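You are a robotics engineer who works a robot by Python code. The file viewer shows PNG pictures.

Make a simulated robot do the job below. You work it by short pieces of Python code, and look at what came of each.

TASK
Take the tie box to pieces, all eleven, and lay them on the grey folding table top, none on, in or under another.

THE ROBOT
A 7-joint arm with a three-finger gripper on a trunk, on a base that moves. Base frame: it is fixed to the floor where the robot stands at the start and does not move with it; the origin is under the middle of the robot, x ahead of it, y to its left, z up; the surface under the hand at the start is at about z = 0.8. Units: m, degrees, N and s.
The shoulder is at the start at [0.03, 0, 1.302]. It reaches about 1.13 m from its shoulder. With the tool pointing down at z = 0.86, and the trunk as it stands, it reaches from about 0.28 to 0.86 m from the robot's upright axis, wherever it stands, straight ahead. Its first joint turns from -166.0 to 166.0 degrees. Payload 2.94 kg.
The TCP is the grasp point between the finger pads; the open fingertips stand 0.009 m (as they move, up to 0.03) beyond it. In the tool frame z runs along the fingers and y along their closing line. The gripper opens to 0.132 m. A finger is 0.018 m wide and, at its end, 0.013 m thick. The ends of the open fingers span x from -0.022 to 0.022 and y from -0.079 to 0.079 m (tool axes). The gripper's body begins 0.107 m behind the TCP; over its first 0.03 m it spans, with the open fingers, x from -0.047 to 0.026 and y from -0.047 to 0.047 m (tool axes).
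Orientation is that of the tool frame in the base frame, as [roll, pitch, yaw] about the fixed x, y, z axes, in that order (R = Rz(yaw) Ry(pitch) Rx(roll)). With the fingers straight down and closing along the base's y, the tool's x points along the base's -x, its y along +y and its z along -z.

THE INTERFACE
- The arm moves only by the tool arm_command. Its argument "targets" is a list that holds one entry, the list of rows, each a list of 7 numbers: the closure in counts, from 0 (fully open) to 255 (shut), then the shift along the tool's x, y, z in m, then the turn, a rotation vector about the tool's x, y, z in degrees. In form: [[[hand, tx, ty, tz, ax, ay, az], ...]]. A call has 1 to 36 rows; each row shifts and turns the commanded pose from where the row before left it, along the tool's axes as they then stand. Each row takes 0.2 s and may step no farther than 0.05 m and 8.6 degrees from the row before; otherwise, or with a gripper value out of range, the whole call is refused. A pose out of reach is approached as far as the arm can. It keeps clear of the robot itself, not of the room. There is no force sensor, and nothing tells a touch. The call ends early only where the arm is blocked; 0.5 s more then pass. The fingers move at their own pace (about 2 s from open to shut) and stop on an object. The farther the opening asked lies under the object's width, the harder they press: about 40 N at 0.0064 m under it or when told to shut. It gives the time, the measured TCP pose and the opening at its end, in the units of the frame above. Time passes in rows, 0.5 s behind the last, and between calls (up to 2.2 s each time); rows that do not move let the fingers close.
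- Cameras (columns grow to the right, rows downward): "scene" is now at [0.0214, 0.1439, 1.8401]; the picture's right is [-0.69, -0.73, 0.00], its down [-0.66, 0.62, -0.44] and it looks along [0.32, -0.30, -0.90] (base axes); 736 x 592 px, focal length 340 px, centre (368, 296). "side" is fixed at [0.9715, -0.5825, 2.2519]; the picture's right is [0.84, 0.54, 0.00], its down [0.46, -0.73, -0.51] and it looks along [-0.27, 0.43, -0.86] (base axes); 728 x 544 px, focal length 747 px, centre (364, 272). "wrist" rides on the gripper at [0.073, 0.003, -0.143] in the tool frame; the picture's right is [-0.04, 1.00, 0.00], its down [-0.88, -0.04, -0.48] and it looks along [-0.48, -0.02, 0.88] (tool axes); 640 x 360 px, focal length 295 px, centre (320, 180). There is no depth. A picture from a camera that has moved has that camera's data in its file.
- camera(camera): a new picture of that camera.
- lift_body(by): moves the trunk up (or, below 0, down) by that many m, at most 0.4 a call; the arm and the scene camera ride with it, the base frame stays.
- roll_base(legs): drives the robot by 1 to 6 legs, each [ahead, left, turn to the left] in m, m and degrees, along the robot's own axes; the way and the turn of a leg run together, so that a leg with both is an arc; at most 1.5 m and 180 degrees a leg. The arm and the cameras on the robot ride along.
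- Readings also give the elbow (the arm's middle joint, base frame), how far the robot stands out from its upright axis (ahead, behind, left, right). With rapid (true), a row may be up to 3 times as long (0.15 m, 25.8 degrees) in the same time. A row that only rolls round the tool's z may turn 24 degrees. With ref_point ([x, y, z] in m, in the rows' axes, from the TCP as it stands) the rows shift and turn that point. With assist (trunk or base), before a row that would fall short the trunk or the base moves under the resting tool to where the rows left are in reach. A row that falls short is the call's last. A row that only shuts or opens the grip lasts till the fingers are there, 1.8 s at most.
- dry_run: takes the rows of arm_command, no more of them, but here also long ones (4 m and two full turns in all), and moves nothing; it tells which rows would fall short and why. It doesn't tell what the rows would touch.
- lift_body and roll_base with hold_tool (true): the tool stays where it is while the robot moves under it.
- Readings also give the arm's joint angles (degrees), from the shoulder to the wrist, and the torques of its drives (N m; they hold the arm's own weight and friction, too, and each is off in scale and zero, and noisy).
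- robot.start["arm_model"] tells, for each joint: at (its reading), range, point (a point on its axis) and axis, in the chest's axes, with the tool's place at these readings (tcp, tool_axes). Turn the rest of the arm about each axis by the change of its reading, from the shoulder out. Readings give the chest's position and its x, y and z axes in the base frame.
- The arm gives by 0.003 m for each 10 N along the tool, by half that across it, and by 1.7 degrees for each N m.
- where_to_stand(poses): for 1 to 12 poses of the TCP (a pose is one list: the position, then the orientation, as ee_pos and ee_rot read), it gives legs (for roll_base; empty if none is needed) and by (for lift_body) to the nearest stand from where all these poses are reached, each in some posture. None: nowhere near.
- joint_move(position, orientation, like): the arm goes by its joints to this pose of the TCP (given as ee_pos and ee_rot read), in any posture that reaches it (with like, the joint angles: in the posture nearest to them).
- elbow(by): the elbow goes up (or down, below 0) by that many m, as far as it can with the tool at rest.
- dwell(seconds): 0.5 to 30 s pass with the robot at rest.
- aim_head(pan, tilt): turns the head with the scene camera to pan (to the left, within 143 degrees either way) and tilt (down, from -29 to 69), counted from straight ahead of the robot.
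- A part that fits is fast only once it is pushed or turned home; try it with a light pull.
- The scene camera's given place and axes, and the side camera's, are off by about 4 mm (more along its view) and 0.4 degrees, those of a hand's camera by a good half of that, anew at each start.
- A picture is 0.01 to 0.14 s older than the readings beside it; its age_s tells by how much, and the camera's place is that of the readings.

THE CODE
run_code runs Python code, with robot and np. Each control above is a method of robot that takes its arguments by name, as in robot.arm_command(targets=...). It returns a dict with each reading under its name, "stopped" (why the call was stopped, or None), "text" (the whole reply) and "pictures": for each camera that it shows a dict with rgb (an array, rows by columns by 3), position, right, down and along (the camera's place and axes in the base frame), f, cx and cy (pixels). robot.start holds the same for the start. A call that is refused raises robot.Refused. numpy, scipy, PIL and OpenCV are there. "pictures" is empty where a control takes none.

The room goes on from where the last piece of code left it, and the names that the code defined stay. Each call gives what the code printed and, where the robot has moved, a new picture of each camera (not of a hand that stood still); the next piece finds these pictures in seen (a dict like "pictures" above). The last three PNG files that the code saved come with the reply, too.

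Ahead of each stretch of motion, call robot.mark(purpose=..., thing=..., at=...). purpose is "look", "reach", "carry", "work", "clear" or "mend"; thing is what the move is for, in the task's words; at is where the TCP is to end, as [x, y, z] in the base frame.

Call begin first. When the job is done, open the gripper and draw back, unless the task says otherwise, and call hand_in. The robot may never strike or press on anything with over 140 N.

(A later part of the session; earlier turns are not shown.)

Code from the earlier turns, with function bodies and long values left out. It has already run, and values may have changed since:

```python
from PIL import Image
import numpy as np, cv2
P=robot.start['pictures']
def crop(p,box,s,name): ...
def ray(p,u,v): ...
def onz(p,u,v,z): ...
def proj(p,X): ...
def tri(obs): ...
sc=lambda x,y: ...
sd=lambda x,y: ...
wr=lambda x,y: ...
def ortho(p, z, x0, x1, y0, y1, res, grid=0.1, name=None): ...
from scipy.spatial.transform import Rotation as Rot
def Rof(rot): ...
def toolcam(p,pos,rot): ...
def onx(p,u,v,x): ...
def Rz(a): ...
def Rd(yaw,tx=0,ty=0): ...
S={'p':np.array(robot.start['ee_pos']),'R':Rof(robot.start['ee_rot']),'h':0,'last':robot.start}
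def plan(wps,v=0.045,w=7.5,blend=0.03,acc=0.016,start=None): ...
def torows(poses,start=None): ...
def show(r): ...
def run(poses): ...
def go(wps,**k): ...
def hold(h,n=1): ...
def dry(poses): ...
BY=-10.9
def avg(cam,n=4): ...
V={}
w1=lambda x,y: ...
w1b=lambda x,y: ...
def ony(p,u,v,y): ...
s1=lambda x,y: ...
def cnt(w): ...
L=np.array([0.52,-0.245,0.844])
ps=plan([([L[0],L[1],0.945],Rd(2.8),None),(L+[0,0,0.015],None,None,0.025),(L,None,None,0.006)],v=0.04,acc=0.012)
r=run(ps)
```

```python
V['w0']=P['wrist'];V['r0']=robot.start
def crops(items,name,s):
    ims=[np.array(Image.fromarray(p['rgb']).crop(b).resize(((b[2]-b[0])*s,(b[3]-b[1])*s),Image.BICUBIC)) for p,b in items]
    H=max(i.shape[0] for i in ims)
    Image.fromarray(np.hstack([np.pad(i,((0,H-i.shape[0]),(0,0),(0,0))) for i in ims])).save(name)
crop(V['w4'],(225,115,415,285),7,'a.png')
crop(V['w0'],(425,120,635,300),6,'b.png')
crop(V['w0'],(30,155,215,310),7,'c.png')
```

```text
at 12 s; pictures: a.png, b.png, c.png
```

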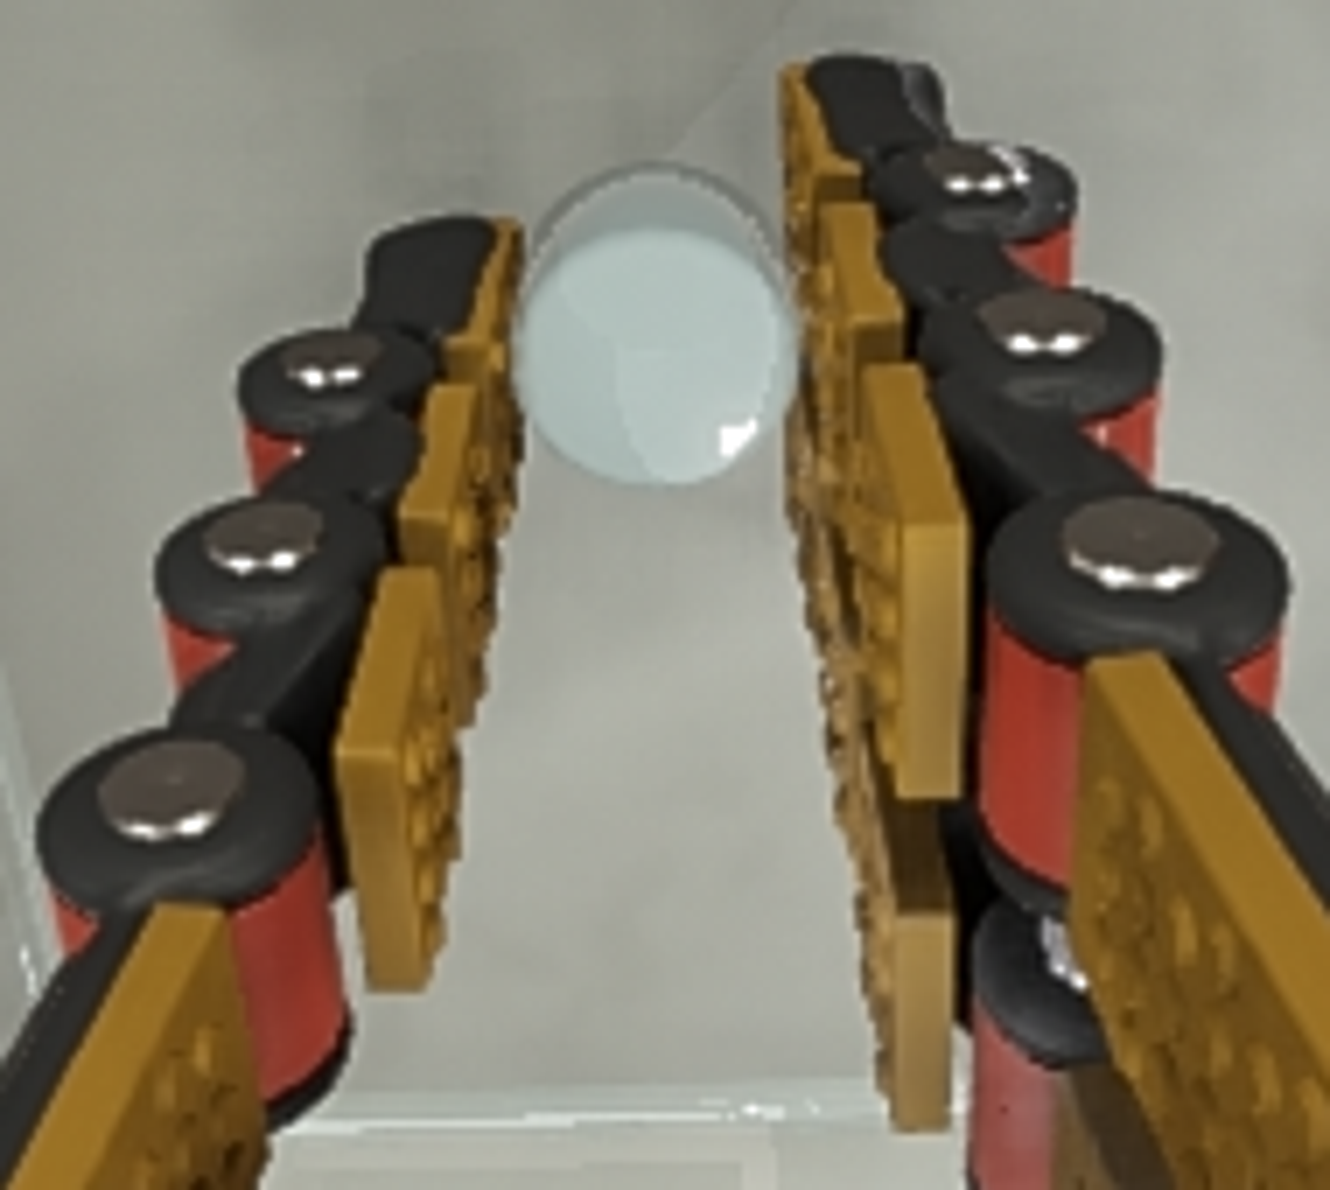

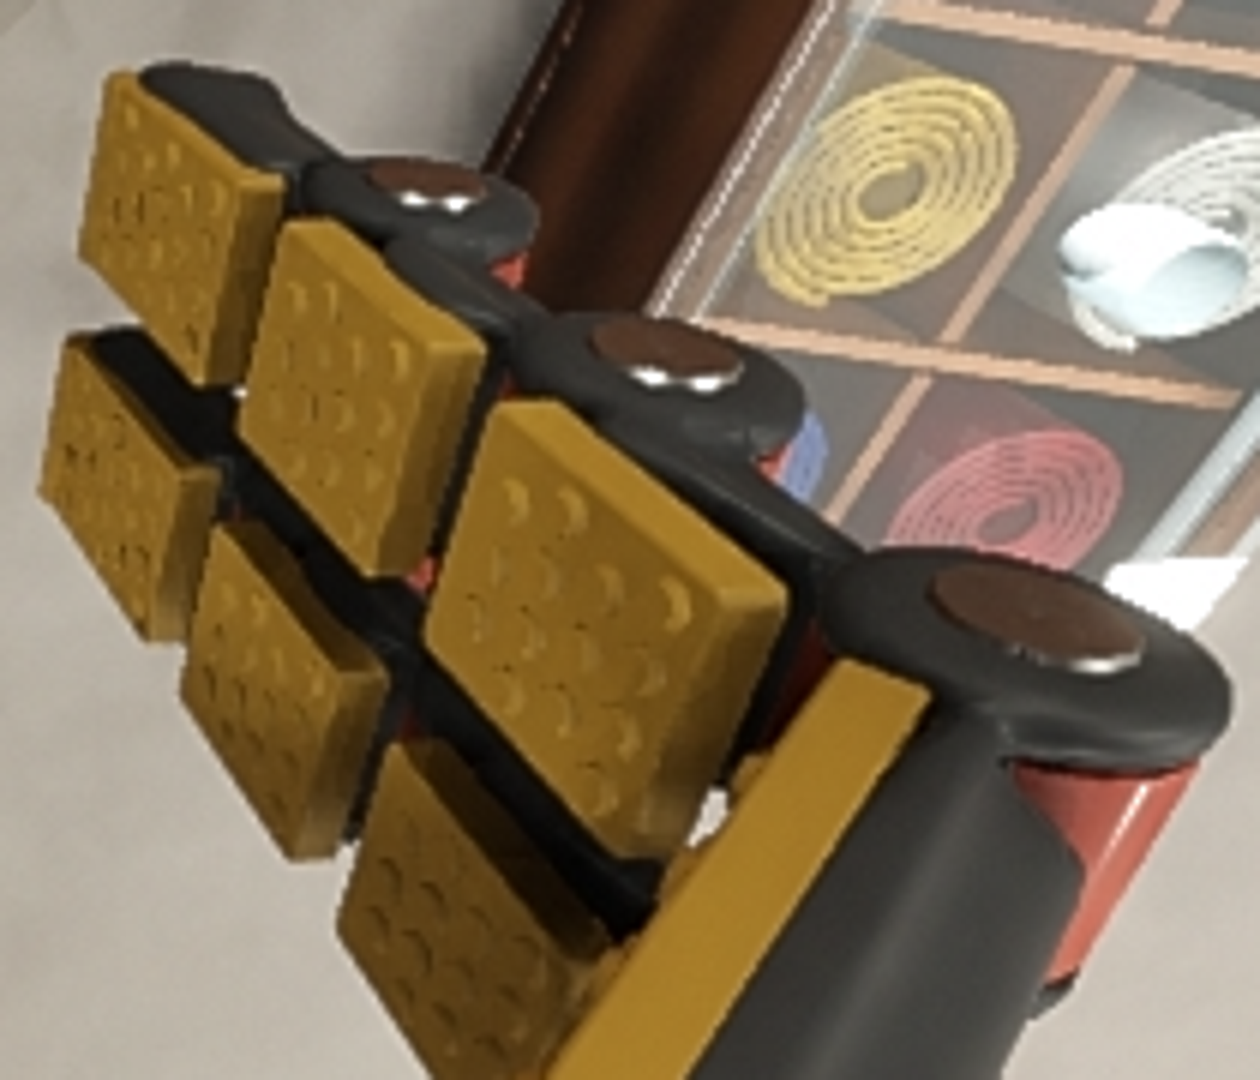

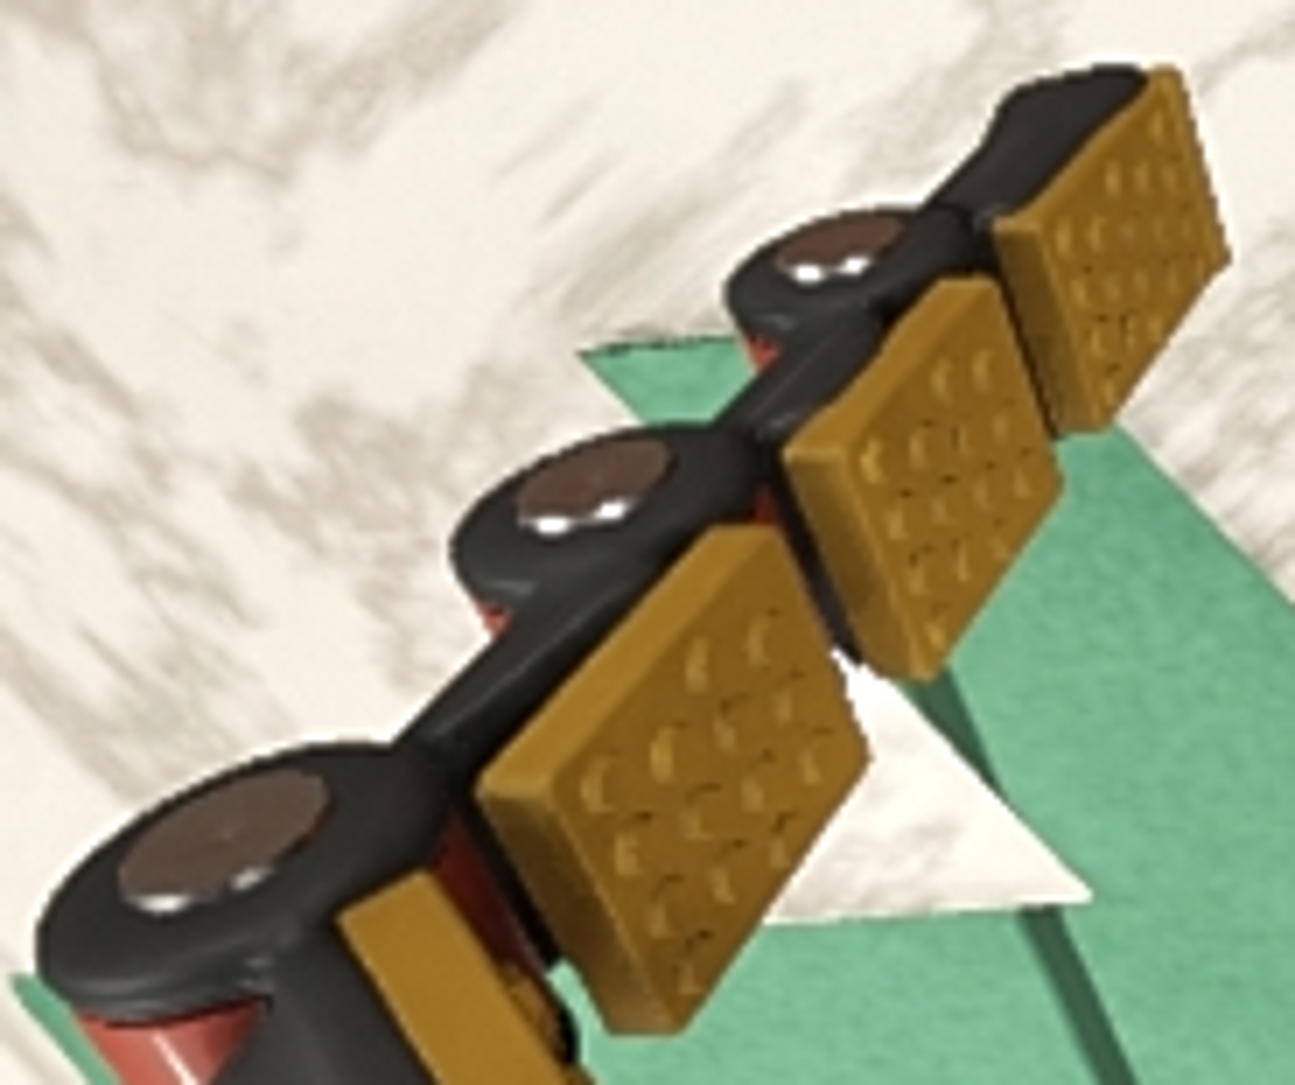

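```python
from scipy.optimize import least_squares
TC=[toolcam(V['w%d'%i],V['r%d'%i]['ee_pos'],V['r%d'%i]['ee_rot']) for i in range(5)]
for t in TC: print(t['position'],t['along'],t['right'])
Wp=np.mean([t['position'] for t in TC],0)
WR=Rot.from_matrix(np.array([np.stack([t['right'],t['down'],t['along']],1) for t in TC])).mean().as_matrix()
def wtool(d):
    R=WR@Rot.from_rotvec(d[3:6]).as_matrix()
    return dict(position=Wp+d[:3],right=R[:,0],down=R[:,1],along=R[:,2],f=294.7,cx=320.,cy=180.)
FO=[]
def addf(i,o,s,L):
    for fin,feat,a,b in L: FO.append((i,fin,feat,o[0]+a/s,o[1]+b/s))
addf(2,(225,115),7,[(1,'c1',972,168),(1,'c2',1043,322),(1,'c3',1140,541),(1,'tn',780,66),(1,'bn',903,522),(1,'bf',897,797),(-1,'bn',895,912),(-1,'bf',893,1130),(0,'c1',334,361),(0,'c2',264,537),(0,'c3',172,789),(0,'tn',518,219),(0,'bn',400,756),(0,'bf',425,990)])
addf(0,(425,120),6,[(1,'c1',428,183),(1,'c2',667,354),(1,'c3',1038,614),(1,'tn',107,76),(1,'tf',79,255),(-1,'tn',67,340),(-1,'tf',40,493),(1,'bn',718,598)])
addf(0,(30,155),7,[(0,'c1',838,246),(0,'c2',597,483),(0,'c3',224,840),(0,'tn',1178,70),(0,'tf',1230,258),(0,'bn',548,800),(0,'bf',678,1032)])
addf(1,(190,0),5,[(1,'c1',1013,686),(1,'c2',1090,794),(1,'c3',1198,950),(0,'c1',272,835),(0,'c2',204,963),(0,'c3',104,1142)])
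addf(1,(240,90),8,[(1,'tn',970,264),(0,'tn',284,457),(-1,'tn',966,580),(-1,'tf',957,765),(0,'tf',312,640)])
Wd=[0.132,0.0515,0.0234]
fn=['xc','xcap','yc1','yc2','yc3','zc1','zc2','zc3','xt','yt','zt','xb','yb','zb','e1','e2','dw2']
f0=np.array([.013,.01,.01,.01,.01,-.02,-.045,-.07,.008,0,.009,.008,0,-.065,.02,.02,0])
def fpt(f,i,fin,feat):
    g=dict(zip(fn,f));e=[0,g['e1'],g['e2']][i];w=Wd[i]+(g['dw2'] if i==2 else 0)
    if feat[0]=='c': x,y,z=g['xcap'],g['y'+feat],g['z'+feat]
    else: x,y,z=g['x'+feat[0]]*(1 if feat[1]=='n' else -1),g['y'+feat[0]],g['z'+feat[0]]
    return np.array([fin*g['xc']+x,(w/2+y)*(1 if fin else -1),z+e])
def fres(d,f):
    c=wtool(d);return np.concatenate([(proj(c,fpt(f,i,fin,ft))-[u,v])/0.6 for i,fin,ft,u,v in FO])
def res(x):
    return np.r_[fres(x[:6],x[6:]),x[:3]/.0025,x[3:6]/np.radians(.25),x[-1]/.0005]
s=least_squares(res,np.r_[np.zeros(6),f0],x_scale=1e-3)
sd_=np.sqrt(np.diag(np.linalg.inv(s.jac.T@s.jac)))
print('cam',s.x[:3]*1e3,np.degrees(s.x[3:6]),sd_[:3]*1e3)
for n,a,b in zip(fn,s.x[6:],sd_[6:]): print(n,round(a*1e3,1),round(b*1e3,1))
print(np.round(s.fun[:2*len(FO)]*.6,1))
```

```text
[ 0.0728  0.0032 -0.1424] [-0.4747 -0.0209  0.8798] [-0.044  0.999 -0.   ]
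[ 0.0729  0.0019 -0.1438] [-0.4756 -0.0191  0.8794] [-0.0417  0.9991 -0.0008]
[ 0.072   0.0021 -0.1438] [-0.4753 -0.0238  0.8794] [-0.0435  0.9991  0.0036]
[ 0.0733  0.0018 -0.1442] [-0.4749 -0.0208  0.8798] [-0.0441  0.9991 -0.0001]
[ 0.0722  0.0024 -0.1416] [-0.4728 -0.0183  0.881 ] [-0.0436  0.9991 -0.0028]
cam [4.2134 1.5361 0.    ] [-0.3217  0.0906  0.1193] [0.3492 0.2284 2.5   ]
xc 13.0 0.1
xcap 9.9 0.2
yc1 12.7 0.3
yc2 13.4 0.2
yc3 14.1 0.2
zc1 -24.3 2.6
zc2 -50.2 2.5
zc3 -76.2 2.5
xt 8.5 0.1
yt 0.5 0.2
zt 4.7 2.6
xb 8.5 0.1
yb 2.5 0.2
zb -72.2 2.5
e1 21.4 0.3
e2 20.9 0.2
dw2 -0.8 0.3
[ 0.4 -0.1  0.  -0.3  0.3 -0.1  0.5 -0.  -0.5  1.3 -0.  -0.5  0.   0.8 -0.  -0.  -0.4 -0.4  0.  -0.2 -0.4 -0.2 -0.   0.3 -0.3 -0.4  0.5 -0.5 -0.2
  0.2 -0.2 -0.1 -0.1  0.5  0.1 -0.3 -0.  -0.7 -0.3 -0.5  0.  -0.8  0.5 -0.   0.   0.4 -0.7  0.5  0.   0.4  0.3  0.1 -0.1 -0.4 -0.2 -1.6 -0.   0.6
  0.3  0.2 -0.2 -0.  -0.1 -0.2  0.8 -0.1  0.3 -0.4  0.3 -0.3 -0.   0.1  0.2  0.2 -0.4  0.4  0.1  0.6 -0.3  1.9]
at 12 s; pictures: none, as the robot has not moved
```

```python
for i in range(5):
    p=V['w%d'%i];Rc=np.stack([p['right'],p['down'],p['along']],1);Rt=Rc@WR.T
    print(i,p['position']-Rt@Wp,V['r%d'%i]['ee_pos'],Rot.from_matrix(Rt).as_euler('xyz',degrees=True).round(2),V['r%d'%i]['ee_rot'])
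crop(V['w2'],(170,0,490,200),4,'a.png')
crop(V['w3'],(180,0,460,200),5,'b.png')
crop(V['w0'],(535,40,640,225),7,'c.png')
```

```text
0 [ 0.3897 -0.3609  1.0885] [0.3899, -0.3618, 1.0893] [ 179.9    -0.1  -179.94] [179.9, -0.1, -179.9]
1 [0.4992 0.02   0.9763] [0.4994, 0.0201, 0.9756] [-179.64    0.16  169.1 ] [-179.6, 0.1, 169.0]
2 [0.4981 0.0173 0.9081] [0.4975, 0.0181, 0.9074] [-179.69    0.04  168.89] [-179.9, 0.0, 168.9]
3 [0.4978 0.0172 0.942 ] [0.4985, 0.0176, 0.9409] [179.99   0.11 168.96] [180.0, 0.1, 169.0]
4 [ 0.5223 -0.2455  0.8452] [0.5221, -0.246, 0.8469] [-179.76   -0.02 -177.51] [-179.6, 0.1, -177.5]
at 12 s; pictures: a.png, b.png, c.png
```

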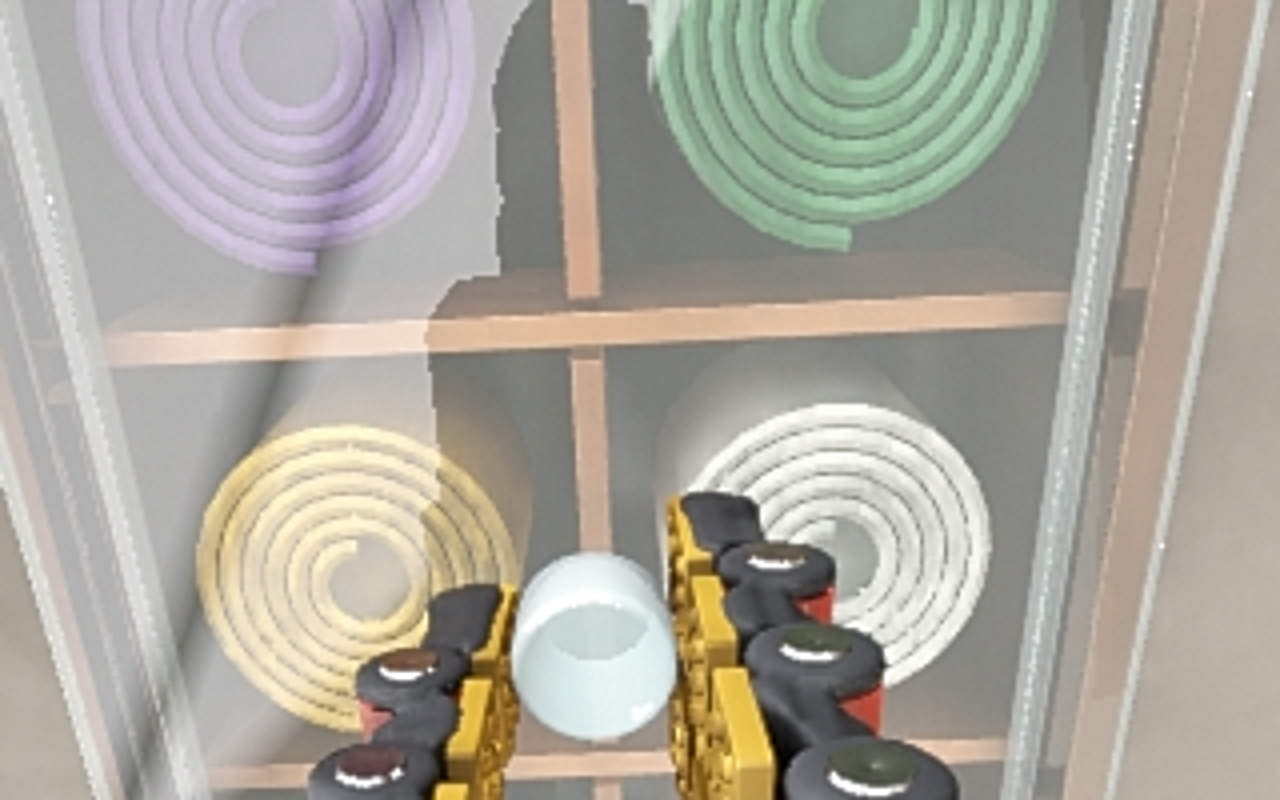

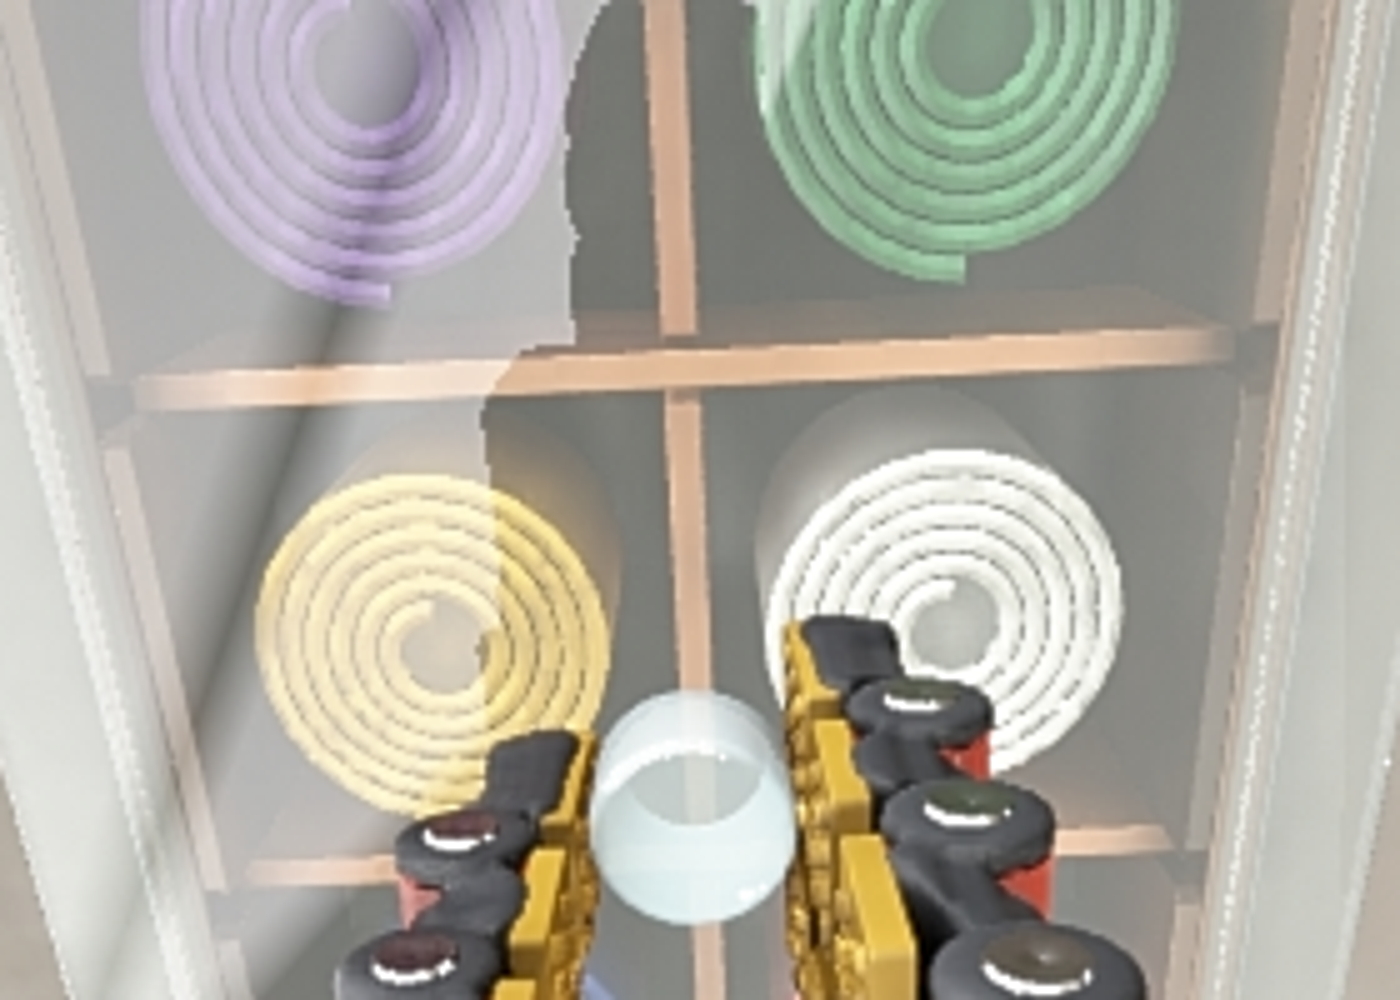

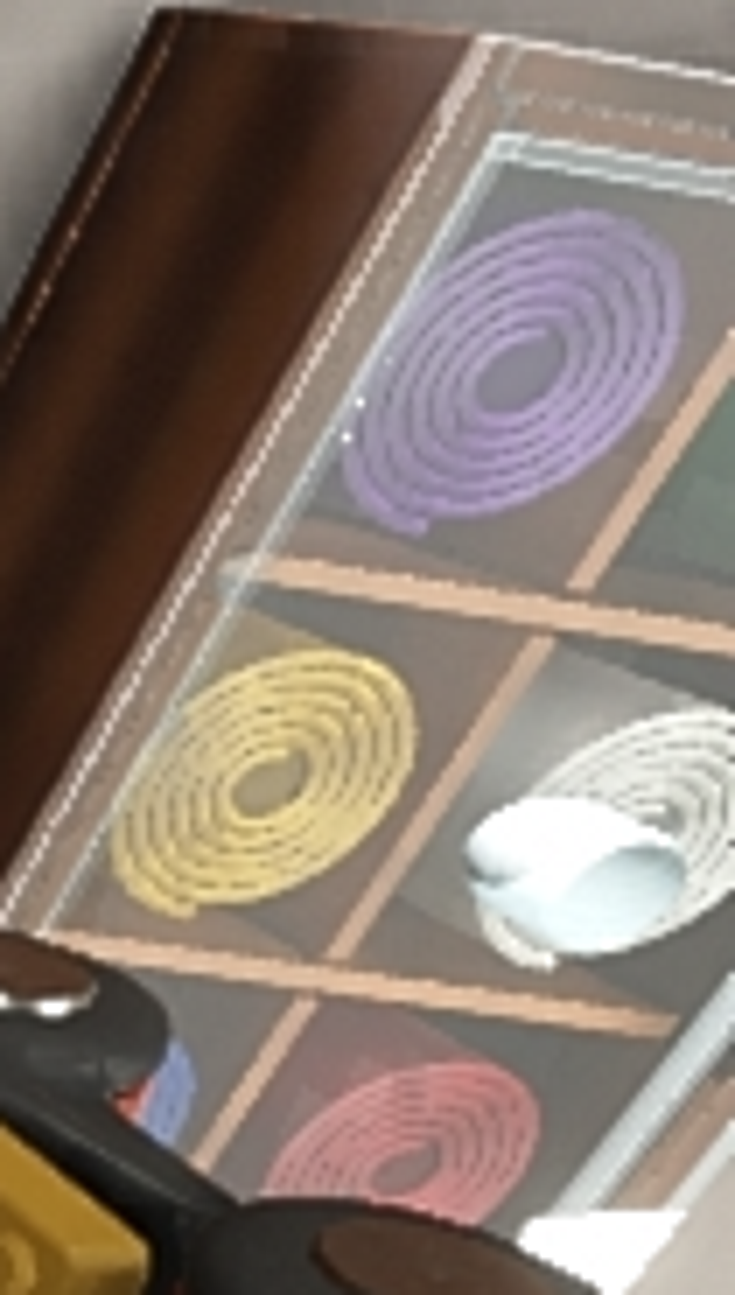

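```python
def toolpose(p,r):
    Rc=np.stack([p['right'],p['down'],p['along']],1);Rt=Rc@WR.T
    Rm=Rot.from_matrix(np.array([Rt,Rof(r['ee_rot'])])).mean().as_matrix()
    return (p['position']-Rt@Wp+np.array(r['ee_pos']))/2,Rm
OB=[]
def ob(view,o,s,L,sig=0.6):
    for n,a,b in L: OB.append((view,n,o[0]+a/s,o[1]+b/s,sig))
ob('w0',(535,40),7,[('purple',520,375),('yellow',270,786),('red',405,1166),('e_purple',428,527),('e_yellow',196,908),('e_white',556,962),('X1',562,613),('X2',323,978),('b--',158,8)])
ob('w1',(190,0),5,[('purple',346,50),('yellow',409,570),('blue',453,958),('white',860,553),('green',868,25),('X1',620,318),('X2',639,760),('e_purple',365,254),('e_green',865,232),('e_yellow',425,718),('e_blue',466,1068)])
ob('w2',(170,0),4,[('purple',289,52),('yellow',369,583),('green',866,24),('X1',585,330),('e_purple',317,262),('e_green',851,238)])
ob('w3',(180,0),5,[('purple',367,67),('yellow',442,650),('white',955,627),('green',977,41),('X1',682,369),('e_purple',390,293),('e_green',965,268)])
ob('w4',(480,20),4,[('b+-',118,887),('r+-',385,1203)])
ob('s4',(250,225),8,[('purple',299,472),('yellow',507,655),('red',932,647),('blue',720,838),('white',717,462),('green',509,291),('X1',507,482),('X2',719,661),('r+-',726,1072),('b+-',736,1184),('r++',1191,624),('b++',1183,745),('r-+',509,64),('r--',42,465),('b--',68,588)],0.4)
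ob('c4',(240,258),11,[('purple',820,702),('yellow',689,484),('red',317,402),('blue',564,272),('white',440,617),('green',569,843),('X1',637,661),('X2',508,447),('r+-',633,60),('r++',88,345),('r-+',483,1068),('b-+',540,1137),('b--',1078,818)],0.4)
names=['purple','yellow','blue','green','white','red','e_purple','e_yellow','e_blue','e_green','e_white','X1','X2']
def BA(verbose=True):
    wv=sorted({o[0] for o in OB if o[0][0]=='w'});TP={v:toolpose(V[v],V['r'+v[1:]]) for v in wv}
    nm=[n for n in names if any(o[1]==n for o in OB)]
    x0={'dw':np.array([.004,.0015,.003,0,0,0]),'f':s.x[6:].copy(),'ds':np.zeros(6),'dc':np.zeros(6),'box':np.array([.498,.018,np.radians(BY),.128,.088,.8,.868]),'zt':np.array([.862]),'zd':np.array([.857])}
    for v in wv:x0[v]=np.zeros(6)
    for n in nm:
        o=[o for o in OB if o[1]==n][0];x0[n]=onz(V[o[0]],o[2],o[3],.86)[:2]
    ks=list(x0);ix=np.cumsum([0]+[len(x0[k]) for k in ks])
    un=lambda x:{k:x[ix[i]:ix[i+1]] for i,k in enumerate(ks)}
    def cam(g,v):
        if v[0]=='w':
            p,R=TP[v];p=p+g[v][:3];R=R@Rot.from_rotvec(g[v][3:]).as_matrix();c=wtool(g['dw'])
            return dict(c,position=p+R@c['position'],right=R@c['right'],down=R@c['down'],along=R@c['along'])
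        return fixcam(V[v],g['d'+v[0]])
    def pt(g,n):
        if n[0] in 'br' and n[1] in '+-':
            b=g['box'];q=Rz(np.degrees(b[2]))@[b[3]*(1 if n[1]=='+' else -1),b[4]*(1 if n[2]=='+' else -1),0]
            return np.array([b[0]+q[0],b[1]+q[1],b[5] if n[0]=='b' else b[6]])
        return np.r_[g[n],g['zd'] if n[0] in 'XD' else g['zt']]
    def res(x):
        g=un(x);cs={v:cam(g,v) for v in {o[0] for o in OB}}
        r=[(proj(cs[v],pt(g,n))-[a,b])/sg for v,n,a,b,sg in OB]
        r+=[fres(g['dw'],g['f']),g['dw'][:3]/.003,g['dw'][3:]/np.radians(.25),[g['f'][-1]/.0005,(g['f'][10]-.008)/.001]]
        for k in('ds','dc'): r+=[g[k][:3]/.005,g[k][3:]/np.radians(.4)]
        for v in wv: r+=[g[v][:3]/.0006,g[v][3:]/np.radians(.08)]
        return np.concatenate(r)
    q=least_squares(res,np.concatenate([x0[k] for k in ks]),x_scale=1e-3)
    g=un(q.x);sg=un(np.sqrt(np.diag(np.linalg.inv(q.jac.T@q.jac))))
    if verbose:
        for k in ks:
            if k!='f':print(k,g[k],(sg[k]*1e3).round(1))
        print('tip',g['f'][10],g['f'][14:16],'cost',2*q.cost,len(q.fun)-len(q.x))
        for o,e in zip(OB,q.fun[:2*len(OB)].reshape(-1,2)):
            if abs(e).max()>2: print('  resid',o[:2],(e*o[4]).round(1))
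    return g,{v:dict(cam(g,v),rgb=V[v]['rgb']) for v in {o[0] for o in OB}}
def fixcam(p,d):
    R=np.stack([p['right'],p['down'],p['along']],1)@Rot.from_rotvec(d[3:]).as_matrix()
    return dict(p,position=p['position']+d[:3],right=R[:,0],down=R[:,1],along=R[:,2])
G,C=BA()
def tobox(X): b=G['box'];return (Rz(-np.degrees(b[2]))@np.r_[np.array(X[:2])-b[:2],0])[:2]
def frombox(a,c,z=0): b=G['box'];return Rz(np.degrees(b[2]))@[a,c,0]+[b[0],b[1],z]
print(np.degrees(G['box'][2]))
for n in names: print(n,(tobox(G[n])*1e3).round(1))
```

```text
dw [ 0.0044  0.0016  0.0031 -0.0071  0.0013  0.0025] [0.3 0.2 1.1 2.1 1.3 0.8]
ds [-0.0021  0.0009  0.0006  0.001  -0.0001 -0.0011] [4.1 4.1 3.9 2.7 2.7 3.1]
dc [-0.0007 -0.0019 -0.0022 -0.0031  0.004   0.0027] [3.7 4.  3.7 3.7 3.6 3.7]
box [ 0.4953  0.0182 -0.1909  0.1274  0.0876  0.801   0.8717] [0.6 0.6 3.1 0.4 0.3 1.4 1.3]
zt [0.8622] [1.3]
zd [0.8577] [1.4]
w0 [ 0.0004 -0.0001  0.0001 -0.0001 -0.0006  0.0011] [0.5 0.5 0.6 1.2 1.3 1.2]
w1 [ 0.0008  0.0003 -0.     -0.0003 -0.0003  0.0001] [0.4 0.4 0.5 1.4 1.4 1.3]
w2 [-0.0004 -0.0004  0.0002  0.0002  0.0001 -0.0002] [0.4 0.4 0.5 1.4 1.4 1.3]
w3 [-0.0008  0.0002 -0.0002 -0.0001  0.0003 -0.0002] [0.4 0.4 0.5 1.4 1.4 1.3]
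w4 [ 0.     -0.     -0.0001 -0.      0.      0.    ] [0.5 0.5 0.6 1.4 1.4 1.4]
purple [ 0.4099 -0.0045] [0.5 0.4]
yellow [ 0.4871 -0.0198] [0.6 0.4]
blue [ 0.5647 -0.0354] [0.8 0.6]
green [0.4253 0.0725] [0.5 0.5]
white [0.5024 0.0578] [0.6 0.5]
red [0.58   0.0421] [0.8 0.8]
e_purple [ 0.4366 -0.0105] [0.5 0.4]
e_yellow [ 0.514  -0.0252] [0.7 0.6]
e_blue [ 0.5913 -0.0411] [1.1 0.8]
e_green [0.4521 0.067 ] [0.5 0.5]
e_white [0.5296 0.0524] [1.2 1.2]
X1 [0.4562 0.0258] [0.5 0.4]
X2 [0.5337 0.0105] [0.7 0.6]
tip 0.007590950785750619 [0.0214 0.0209] cost 90.63795978134178 156
-10.940161374962626
purple [-79.5 -38.5]
yellow [ -0.8 -38.9]
blue [ 78.3 -39.4]
green [-79.  40.]
white [-0.6 40.2]
red [78.6 39.6]
e_purple [-52.1 -39.3]
e_yellow [ 26.6 -39.1]
e_blue [105.5 -39.9]
e_green [-51.7  39.7]
e_white [27.2 40.1]
X1 [-39.8   0. ]
X2 [39.1 -0.2]
at 12 s; pictures: none, as the robot has not moved
```

```python
BY=-10.94
cells={'purple':(-.079,-.0395),'yellow':(0,-.0395),'blue':(.079,-.0395),'green':(-.079,.0395),'white':(0,.0395),'red':(.079,.0395)}
T={n:frombox(a-.0004,b) for n,(a,b) in cells.items()}
robot.mark(purpose='clear',thing='lid of the tie box',at=[0.52,-0.245,0.93])
run(hold(cnt(0.036)))
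y=T['yellow']
robot.mark(purpose='reach',thing='yellow tie',at=[y[0],y[1],0.888])
r=go([([.52,-.245,.875],Rd(2.8),cnt(.045)),([.515,-.21,.945],Rd(15),cnt(.066)),([y[0],y[1],.945],Rd(BY+87),None),([y[0],y[1],.915],Rd(BY+90),None,.02)],w=8)
V['w5']=avg('wrist');V['r5']=r
crop(V['w5'],(160,0,480,260),4,'a.png')
```

```text
t 13.1 pos [0.5218, -0.2457, 0.8471] err mm [ 1.8 -0.7  3.1] rot err [-0.3 -0.  -0.3] h 185 w 0.0366 stopped None
    q [26.5, 36.4, 41.0, 82.1, -0.6, 20.2, -28.5] tau [-0.61, -35.05, -18.94, -6.75, -0.1, 0.25, 0.2]
t 17.0 pos [0.4897, -0.0205, 0.9149] err mm [ 2.3  0.  -0.1] rot err [-0.3  0.1 -0.1] h 127 w 0.0663 stopped None
    q [2.5, 20.0, 44.8, 98.6, -0.9, 16.3, -80.7] tau [-0.87, -27.81, -17.26, -5.84, -0.07, 0.28, 0.2]
at 17 s; pictures: scene, wrist, side, a.png
```

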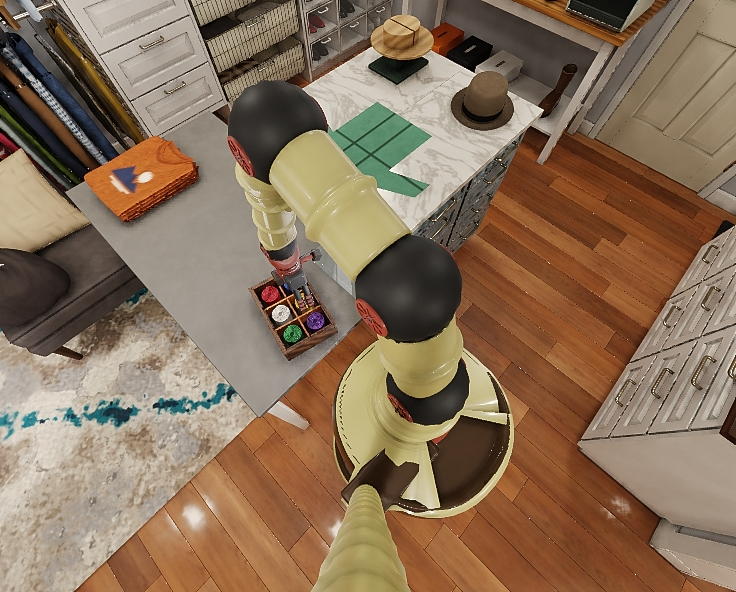

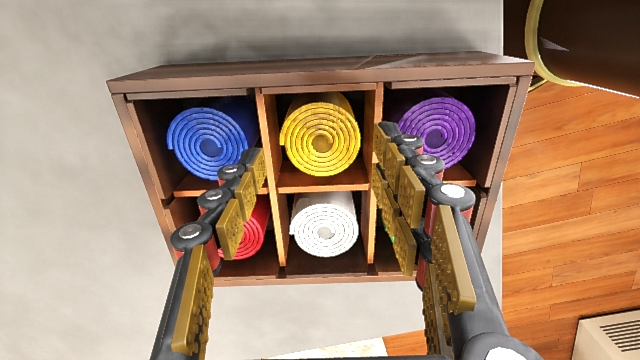

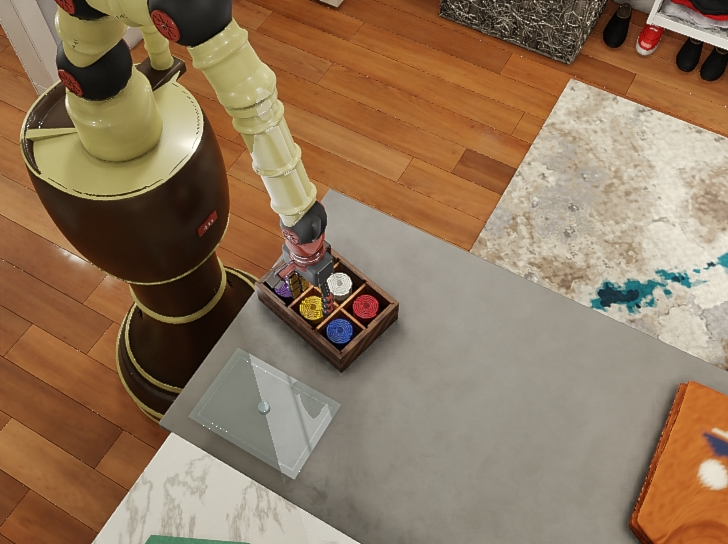

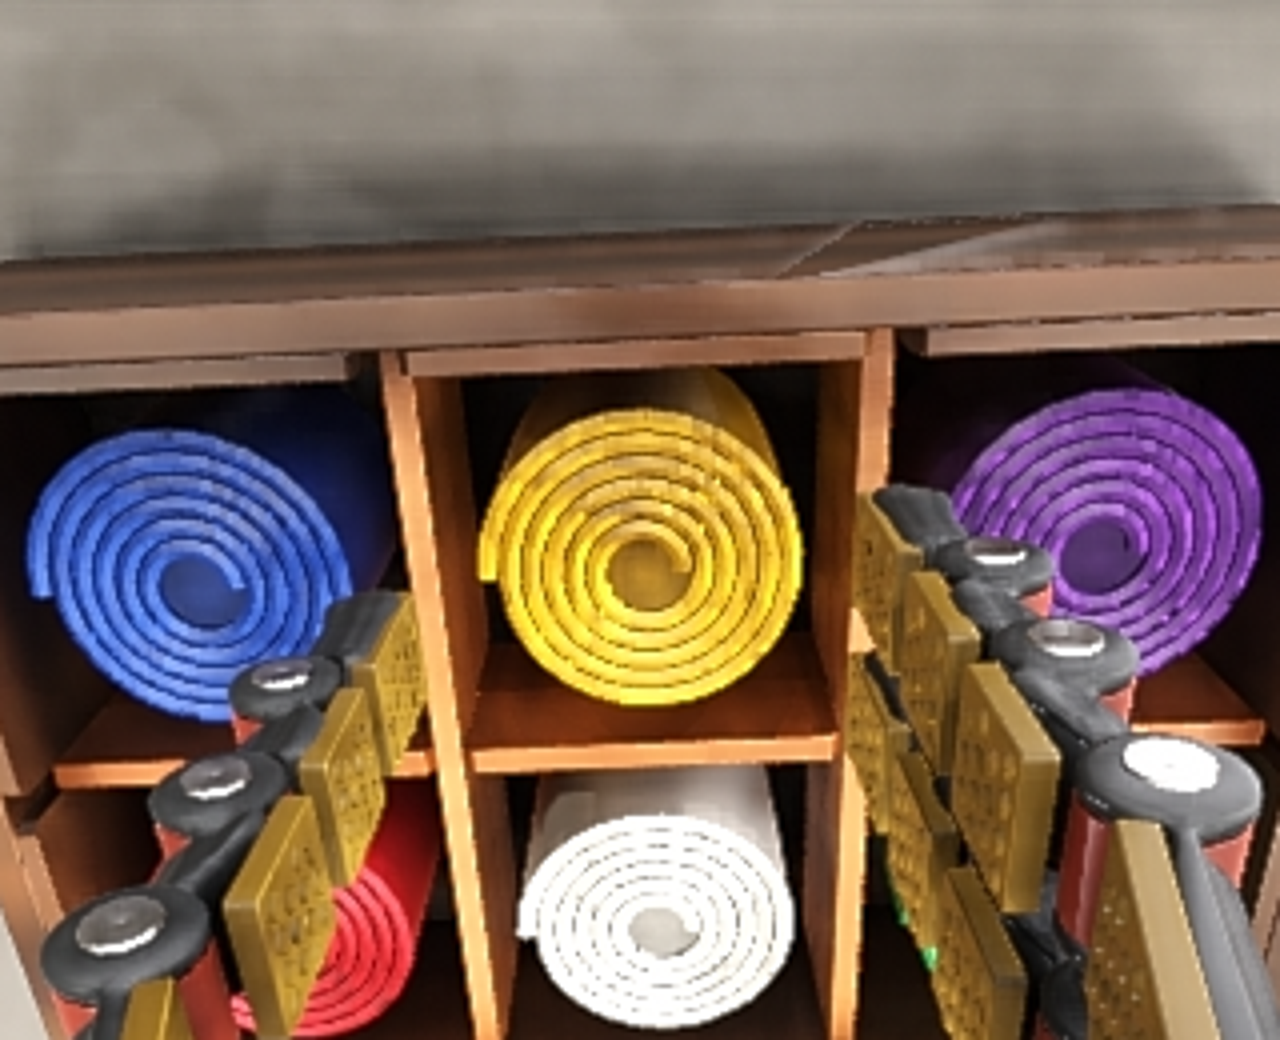

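```python
ob('w5',(160,0),4,[('yellow',648,572),('blue',205,590),('purple',1098,558),('white',661,930),('e_yellow',488,581),('e_blue',42,598),('e_white',526,937),('X2',452,761),('X1',851,746)])
ob('w5',(0,0),1,[('r+-',106.5,80.5),('r--',534,61.5)],0.8)
G,C=BA()
for n in names: print(n,(tobox(G[n])*1e3).round(1))
def boxview(c,z,name=None,res=0.00022,ext=(.135,.095),marks=()):
    a=np.arange(-ext[0],ext[0],res);b=np.arange(ext[1],-ext[1],-res);A,B=np.meshgrid(a,b)
    bx=G['box'];X=np.stack([A,B,0*A],-1)@Rz(np.degrees(bx[2])).T+[bx[0],bx[1],z]
    uv=proj(c,X).astype(np.float32);im=np.ascontiguousarray(cv2.remap(c['rgb'],uv[...,0]-.5,uv[...,1]-.5,cv2.INTER_CUBIC))
    px=lambda q:(int(round((q[0]+ext[0])/res)),int(round((ext[1]-q[1])/res)))
    for m in marks: cv2.polylines(im,[np.array([px(q) for q in m],np.int32)],True,(0,255,255),1)
    for x in np.arange(-.13,.131,.01): cv2.line(im,px((x,ext[1])),px((x,ext[1]-.003)),(255,255,0),1)
    for y in np.arange(-.09,.091,.01): cv2.line(im,px((-ext[0],y)),px((-ext[0]+.003,y)),(255,255,0),1)
    if name: Image.fromarray(im).save(name)
    return im
def circ(c,r): t=np.linspace(0,2*np.pi,60);return np.c_[c[0]+r*np.cos(t),c[1]+r*np.sin(t)]
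def foot(p,R,w):
    o=[]
    for x0,x1,sg in((-.009,.009,-1),(.004,.022,1),(-.022,-.004,1)):
        o.append([tobox(p+R@[x,sg*(w/2+y),.03]) for x,y in((x0,0),(x1,0),(x1,.013),(x0,.013))])
    return o
pp,RR=toolpose(V['w5'],V['r5'])
mk=[circ(c,.027) for c in cells.values()]+foot(pp,RR,.066)
boxview(C['w5'],G['zt'][0],'a.png',marks=mk);boxview(C['w5'],G['zd'][0],'b.png');boxview(C['w5'],G['box'][6],'c.png');
```

```text
dw [ 0.0043  0.0016  0.0031 -0.0068  0.0009  0.0024] [0.3 0.2 1.  1.9 1.2 0.8]
ds [-0.0033  0.0009 -0.0001  0.0006  0.0003  0.0004] [4.1 4.1 3.9 2.7 2.6 2.6]
dc [ 0.     -0.0018 -0.0029 -0.0035  0.0047  0.0039] [3.7 4.  3.7 3.7 3.6 3.4]
box [ 0.4951  0.0176 -0.1927  0.1272  0.0877  0.801   0.8715] [0.5 0.5 2.2 0.3 0.3 1.3 1.2]
zt [0.862] [1.2]
zd [0.8573] [1.3]
w0 [ 0.0004 -0.0002  0.0001  0.     -0.0006  0.0011] [0.5 0.5 0.5 1.2 1.3 1.2]
w1 [ 0.0007  0.0002 -0.0001 -0.0003 -0.0003 -0.    ] [0.3 0.4 0.5 1.4 1.3 1.3]
w2 [-0.0005 -0.0005  0.0002  0.0002  0.     -0.0001] [0.3 0.4 0.5 1.4 1.4 1.3]
w3 [-0.0008  0.0001 -0.0003 -0.      0.0003 -0.0001] [0.3 0.4 0.5 1.4 1.4 1.3]
w4 [-0.     -0.0003 -0.0005  0.0003  0.0002  0.0001] [0.5 0.5 0.5 1.4 1.4 1.4]
w5 [ 0.0003  0.0007  0.0007  0.0001 -0.0001 -0.0004] [0.4 0.4 0.4 1.4 1.4 1.2]
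purple [ 0.4099 -0.0047] [0.4 0.4]
yellow [ 0.487  -0.0202] [0.4 0.4]
blue [ 0.564  -0.0355] [0.6 0.5]
green [0.4253 0.0723] [0.4 0.4]
white [0.5024 0.0575] [0.5 0.5]
red [0.5799 0.0416] [0.8 0.7]
e_purple [ 0.4366 -0.0107] [0.4 0.4]
e_yellow [ 0.5143 -0.0254] [0.5 0.5]
e_blue [ 0.5919 -0.041 ] [0.7 0.5]
e_green [0.4521 0.0668] [0.5 0.4]
e_white [0.5299 0.0523] [0.6 0.7]
X1 [0.4564 0.0256] [0.4 0.4]
X2 [0.5335 0.0104] [0.5 0.5]
tip 0.0075300782058568315 [0.0214 0.0209] cost 108.67966785848948 178
purple [-79.4 -38.2]
yellow [ -0.7 -38.6]
blue [ 77.7 -38.9]
green [-79.   40.3]
white [-0.5 40.6]
red [78.6 39.9]
e_purple [-52. -39.]
e_yellow [ 27.1 -38.5]
e_blue [106.2 -38.9]
e_green [-51.7  40.1]
e_white [27.5 40.7]
X1 [-39.5   0.4]
X2 [39.1  0.3]
at 17 s; pictures: a.png, b.png, c.png
```

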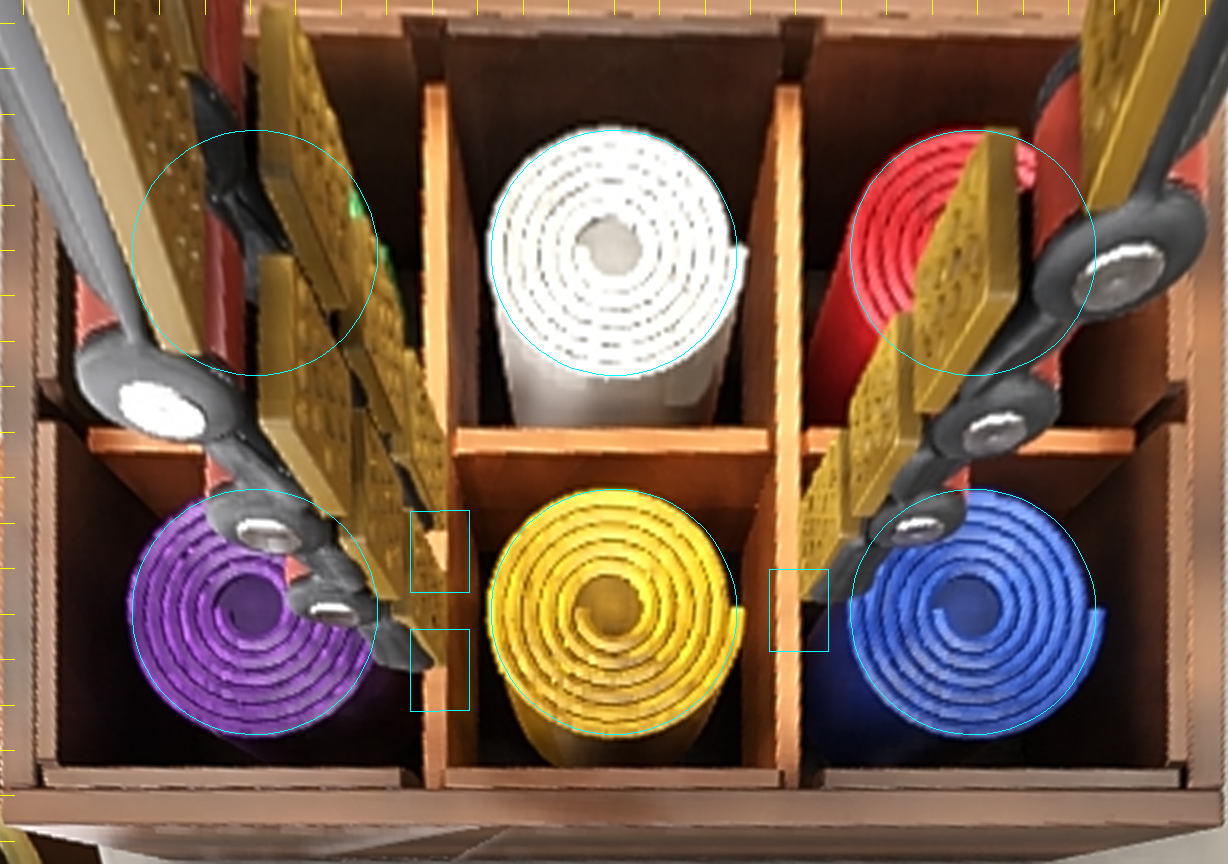

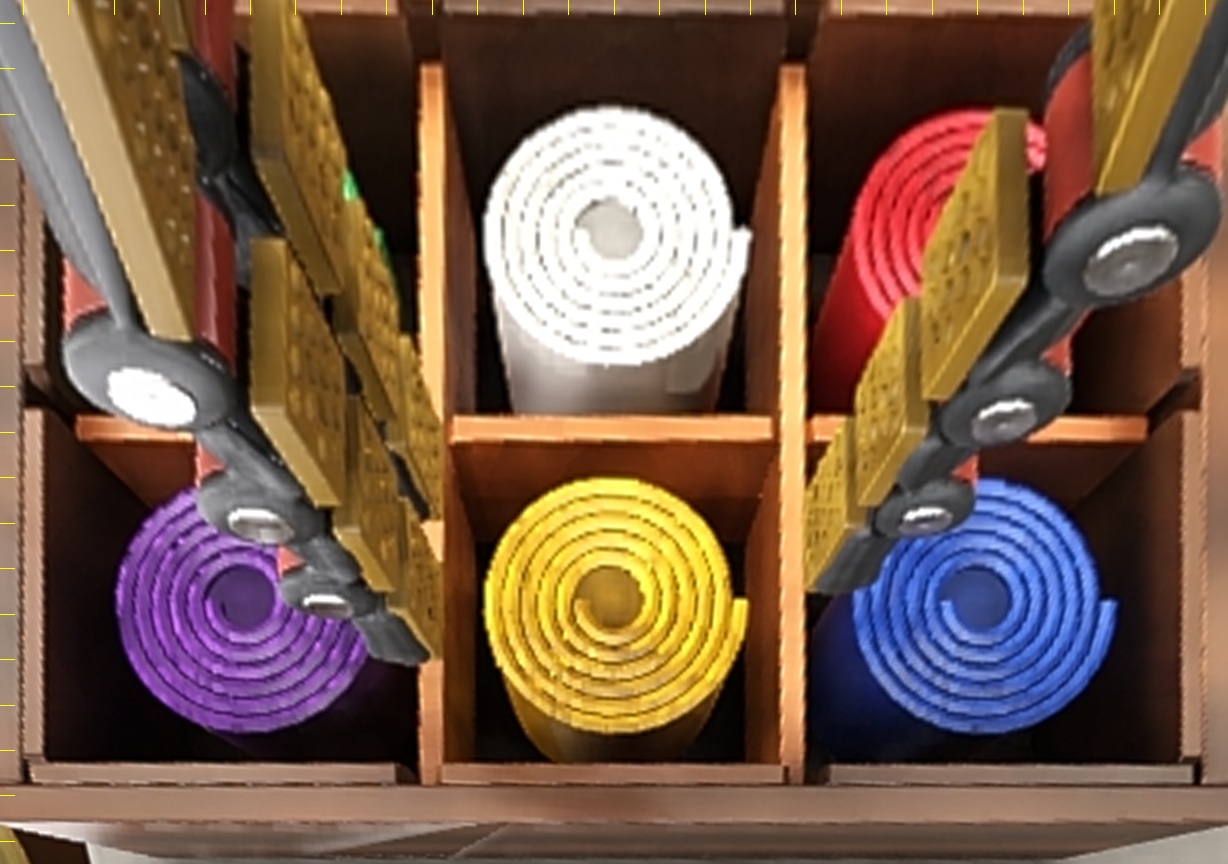

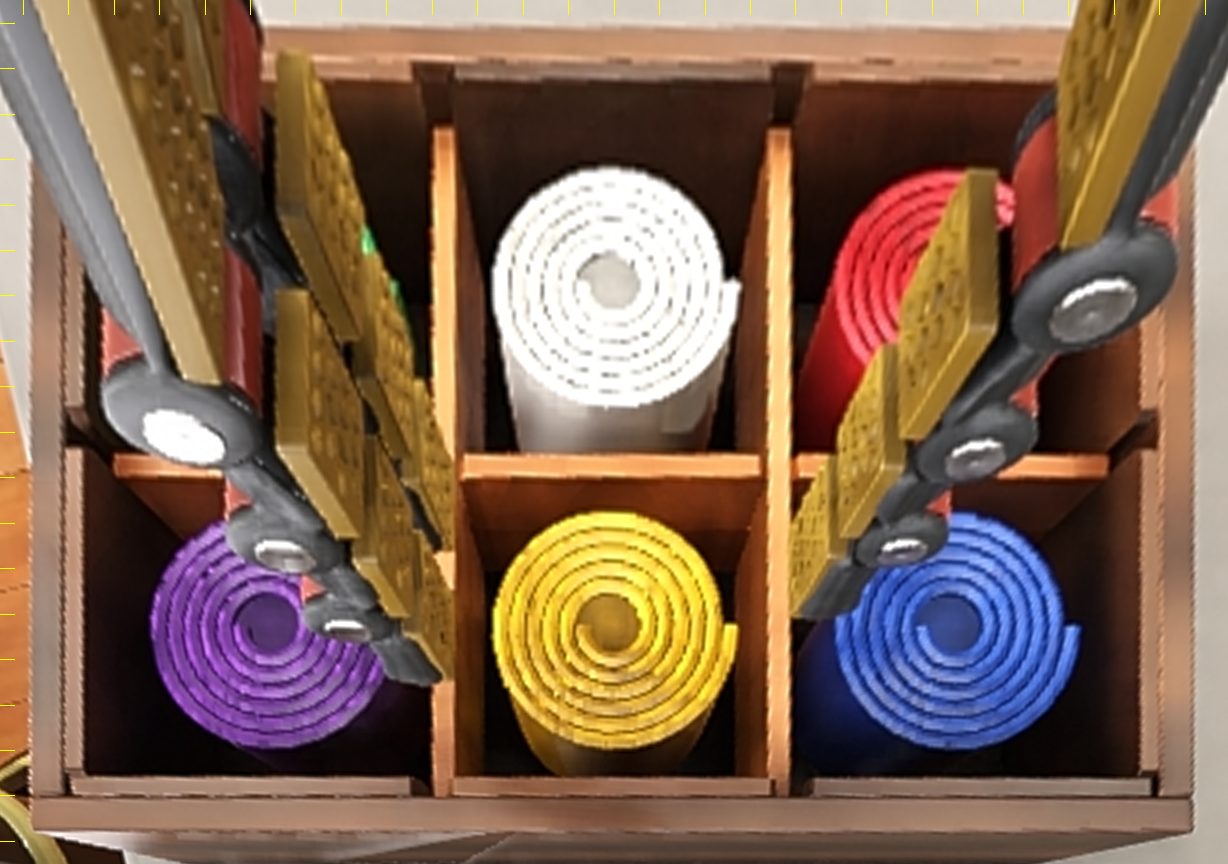

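```python
T={n:frombox(a,b+.0005) for n,(a,b) in cells.items()}
y=T['yellow']+[-.001,0,0]
ps=plan([([y[0],y[1],.893],None,cnt(.066),.015),([y[0],y[1],.887],None,None,.005)],acc=.008)
r=run(ps)
V['w6']=robot.camera(camera='wrist')['pictures']['wrist'];V['r6']=r
r=run(hold(cnt(.0515),2))
V['w7']=avg('wrist');V['r7']=r
for i in(5,6,7): print(toolpose(V['w%d'%i],V['r%d'%i])[0])
crop(V['w6'],(210,80,430,240),5,'a.png');crop(V['w7'],(210,80,430,240),5,'b.png')
```

```text
t 18.4 pos [0.4873, -0.0196, 0.8868] err mm [ 0.7  1.1 -0.2] rot err [-0.3  0.1 -0.1] h 127 w 0.0663 stopped None
    q [2.5, 23.1, 46.1, 96.7, -1.1, 13.9, -80.4] tau [-0.66, -29.43, -17.15, -4.51, -0.24, 0.24, 0.26]
t 20.1 pos [0.4872, -0.0204, 0.888] err mm [0.6 0.3 1. ] rot err [-0.2  0.1 -0.1] h 155 w 0.0552 stopped None
    q [2.5, 23.1, 46.0, 96.7, -0.4, 14.1, -81.1] tau [-0.74, -28.12, -16.77, -4.97, -0.17, -0.04, 0.24]
[ 0.4888 -0.021   0.9148]
[ 0.4877 -0.0204  0.8865]
[ 0.4867 -0.0205  0.888 ]
at 20 s; pictures: scene, wrist, side, a.png, b.png
```

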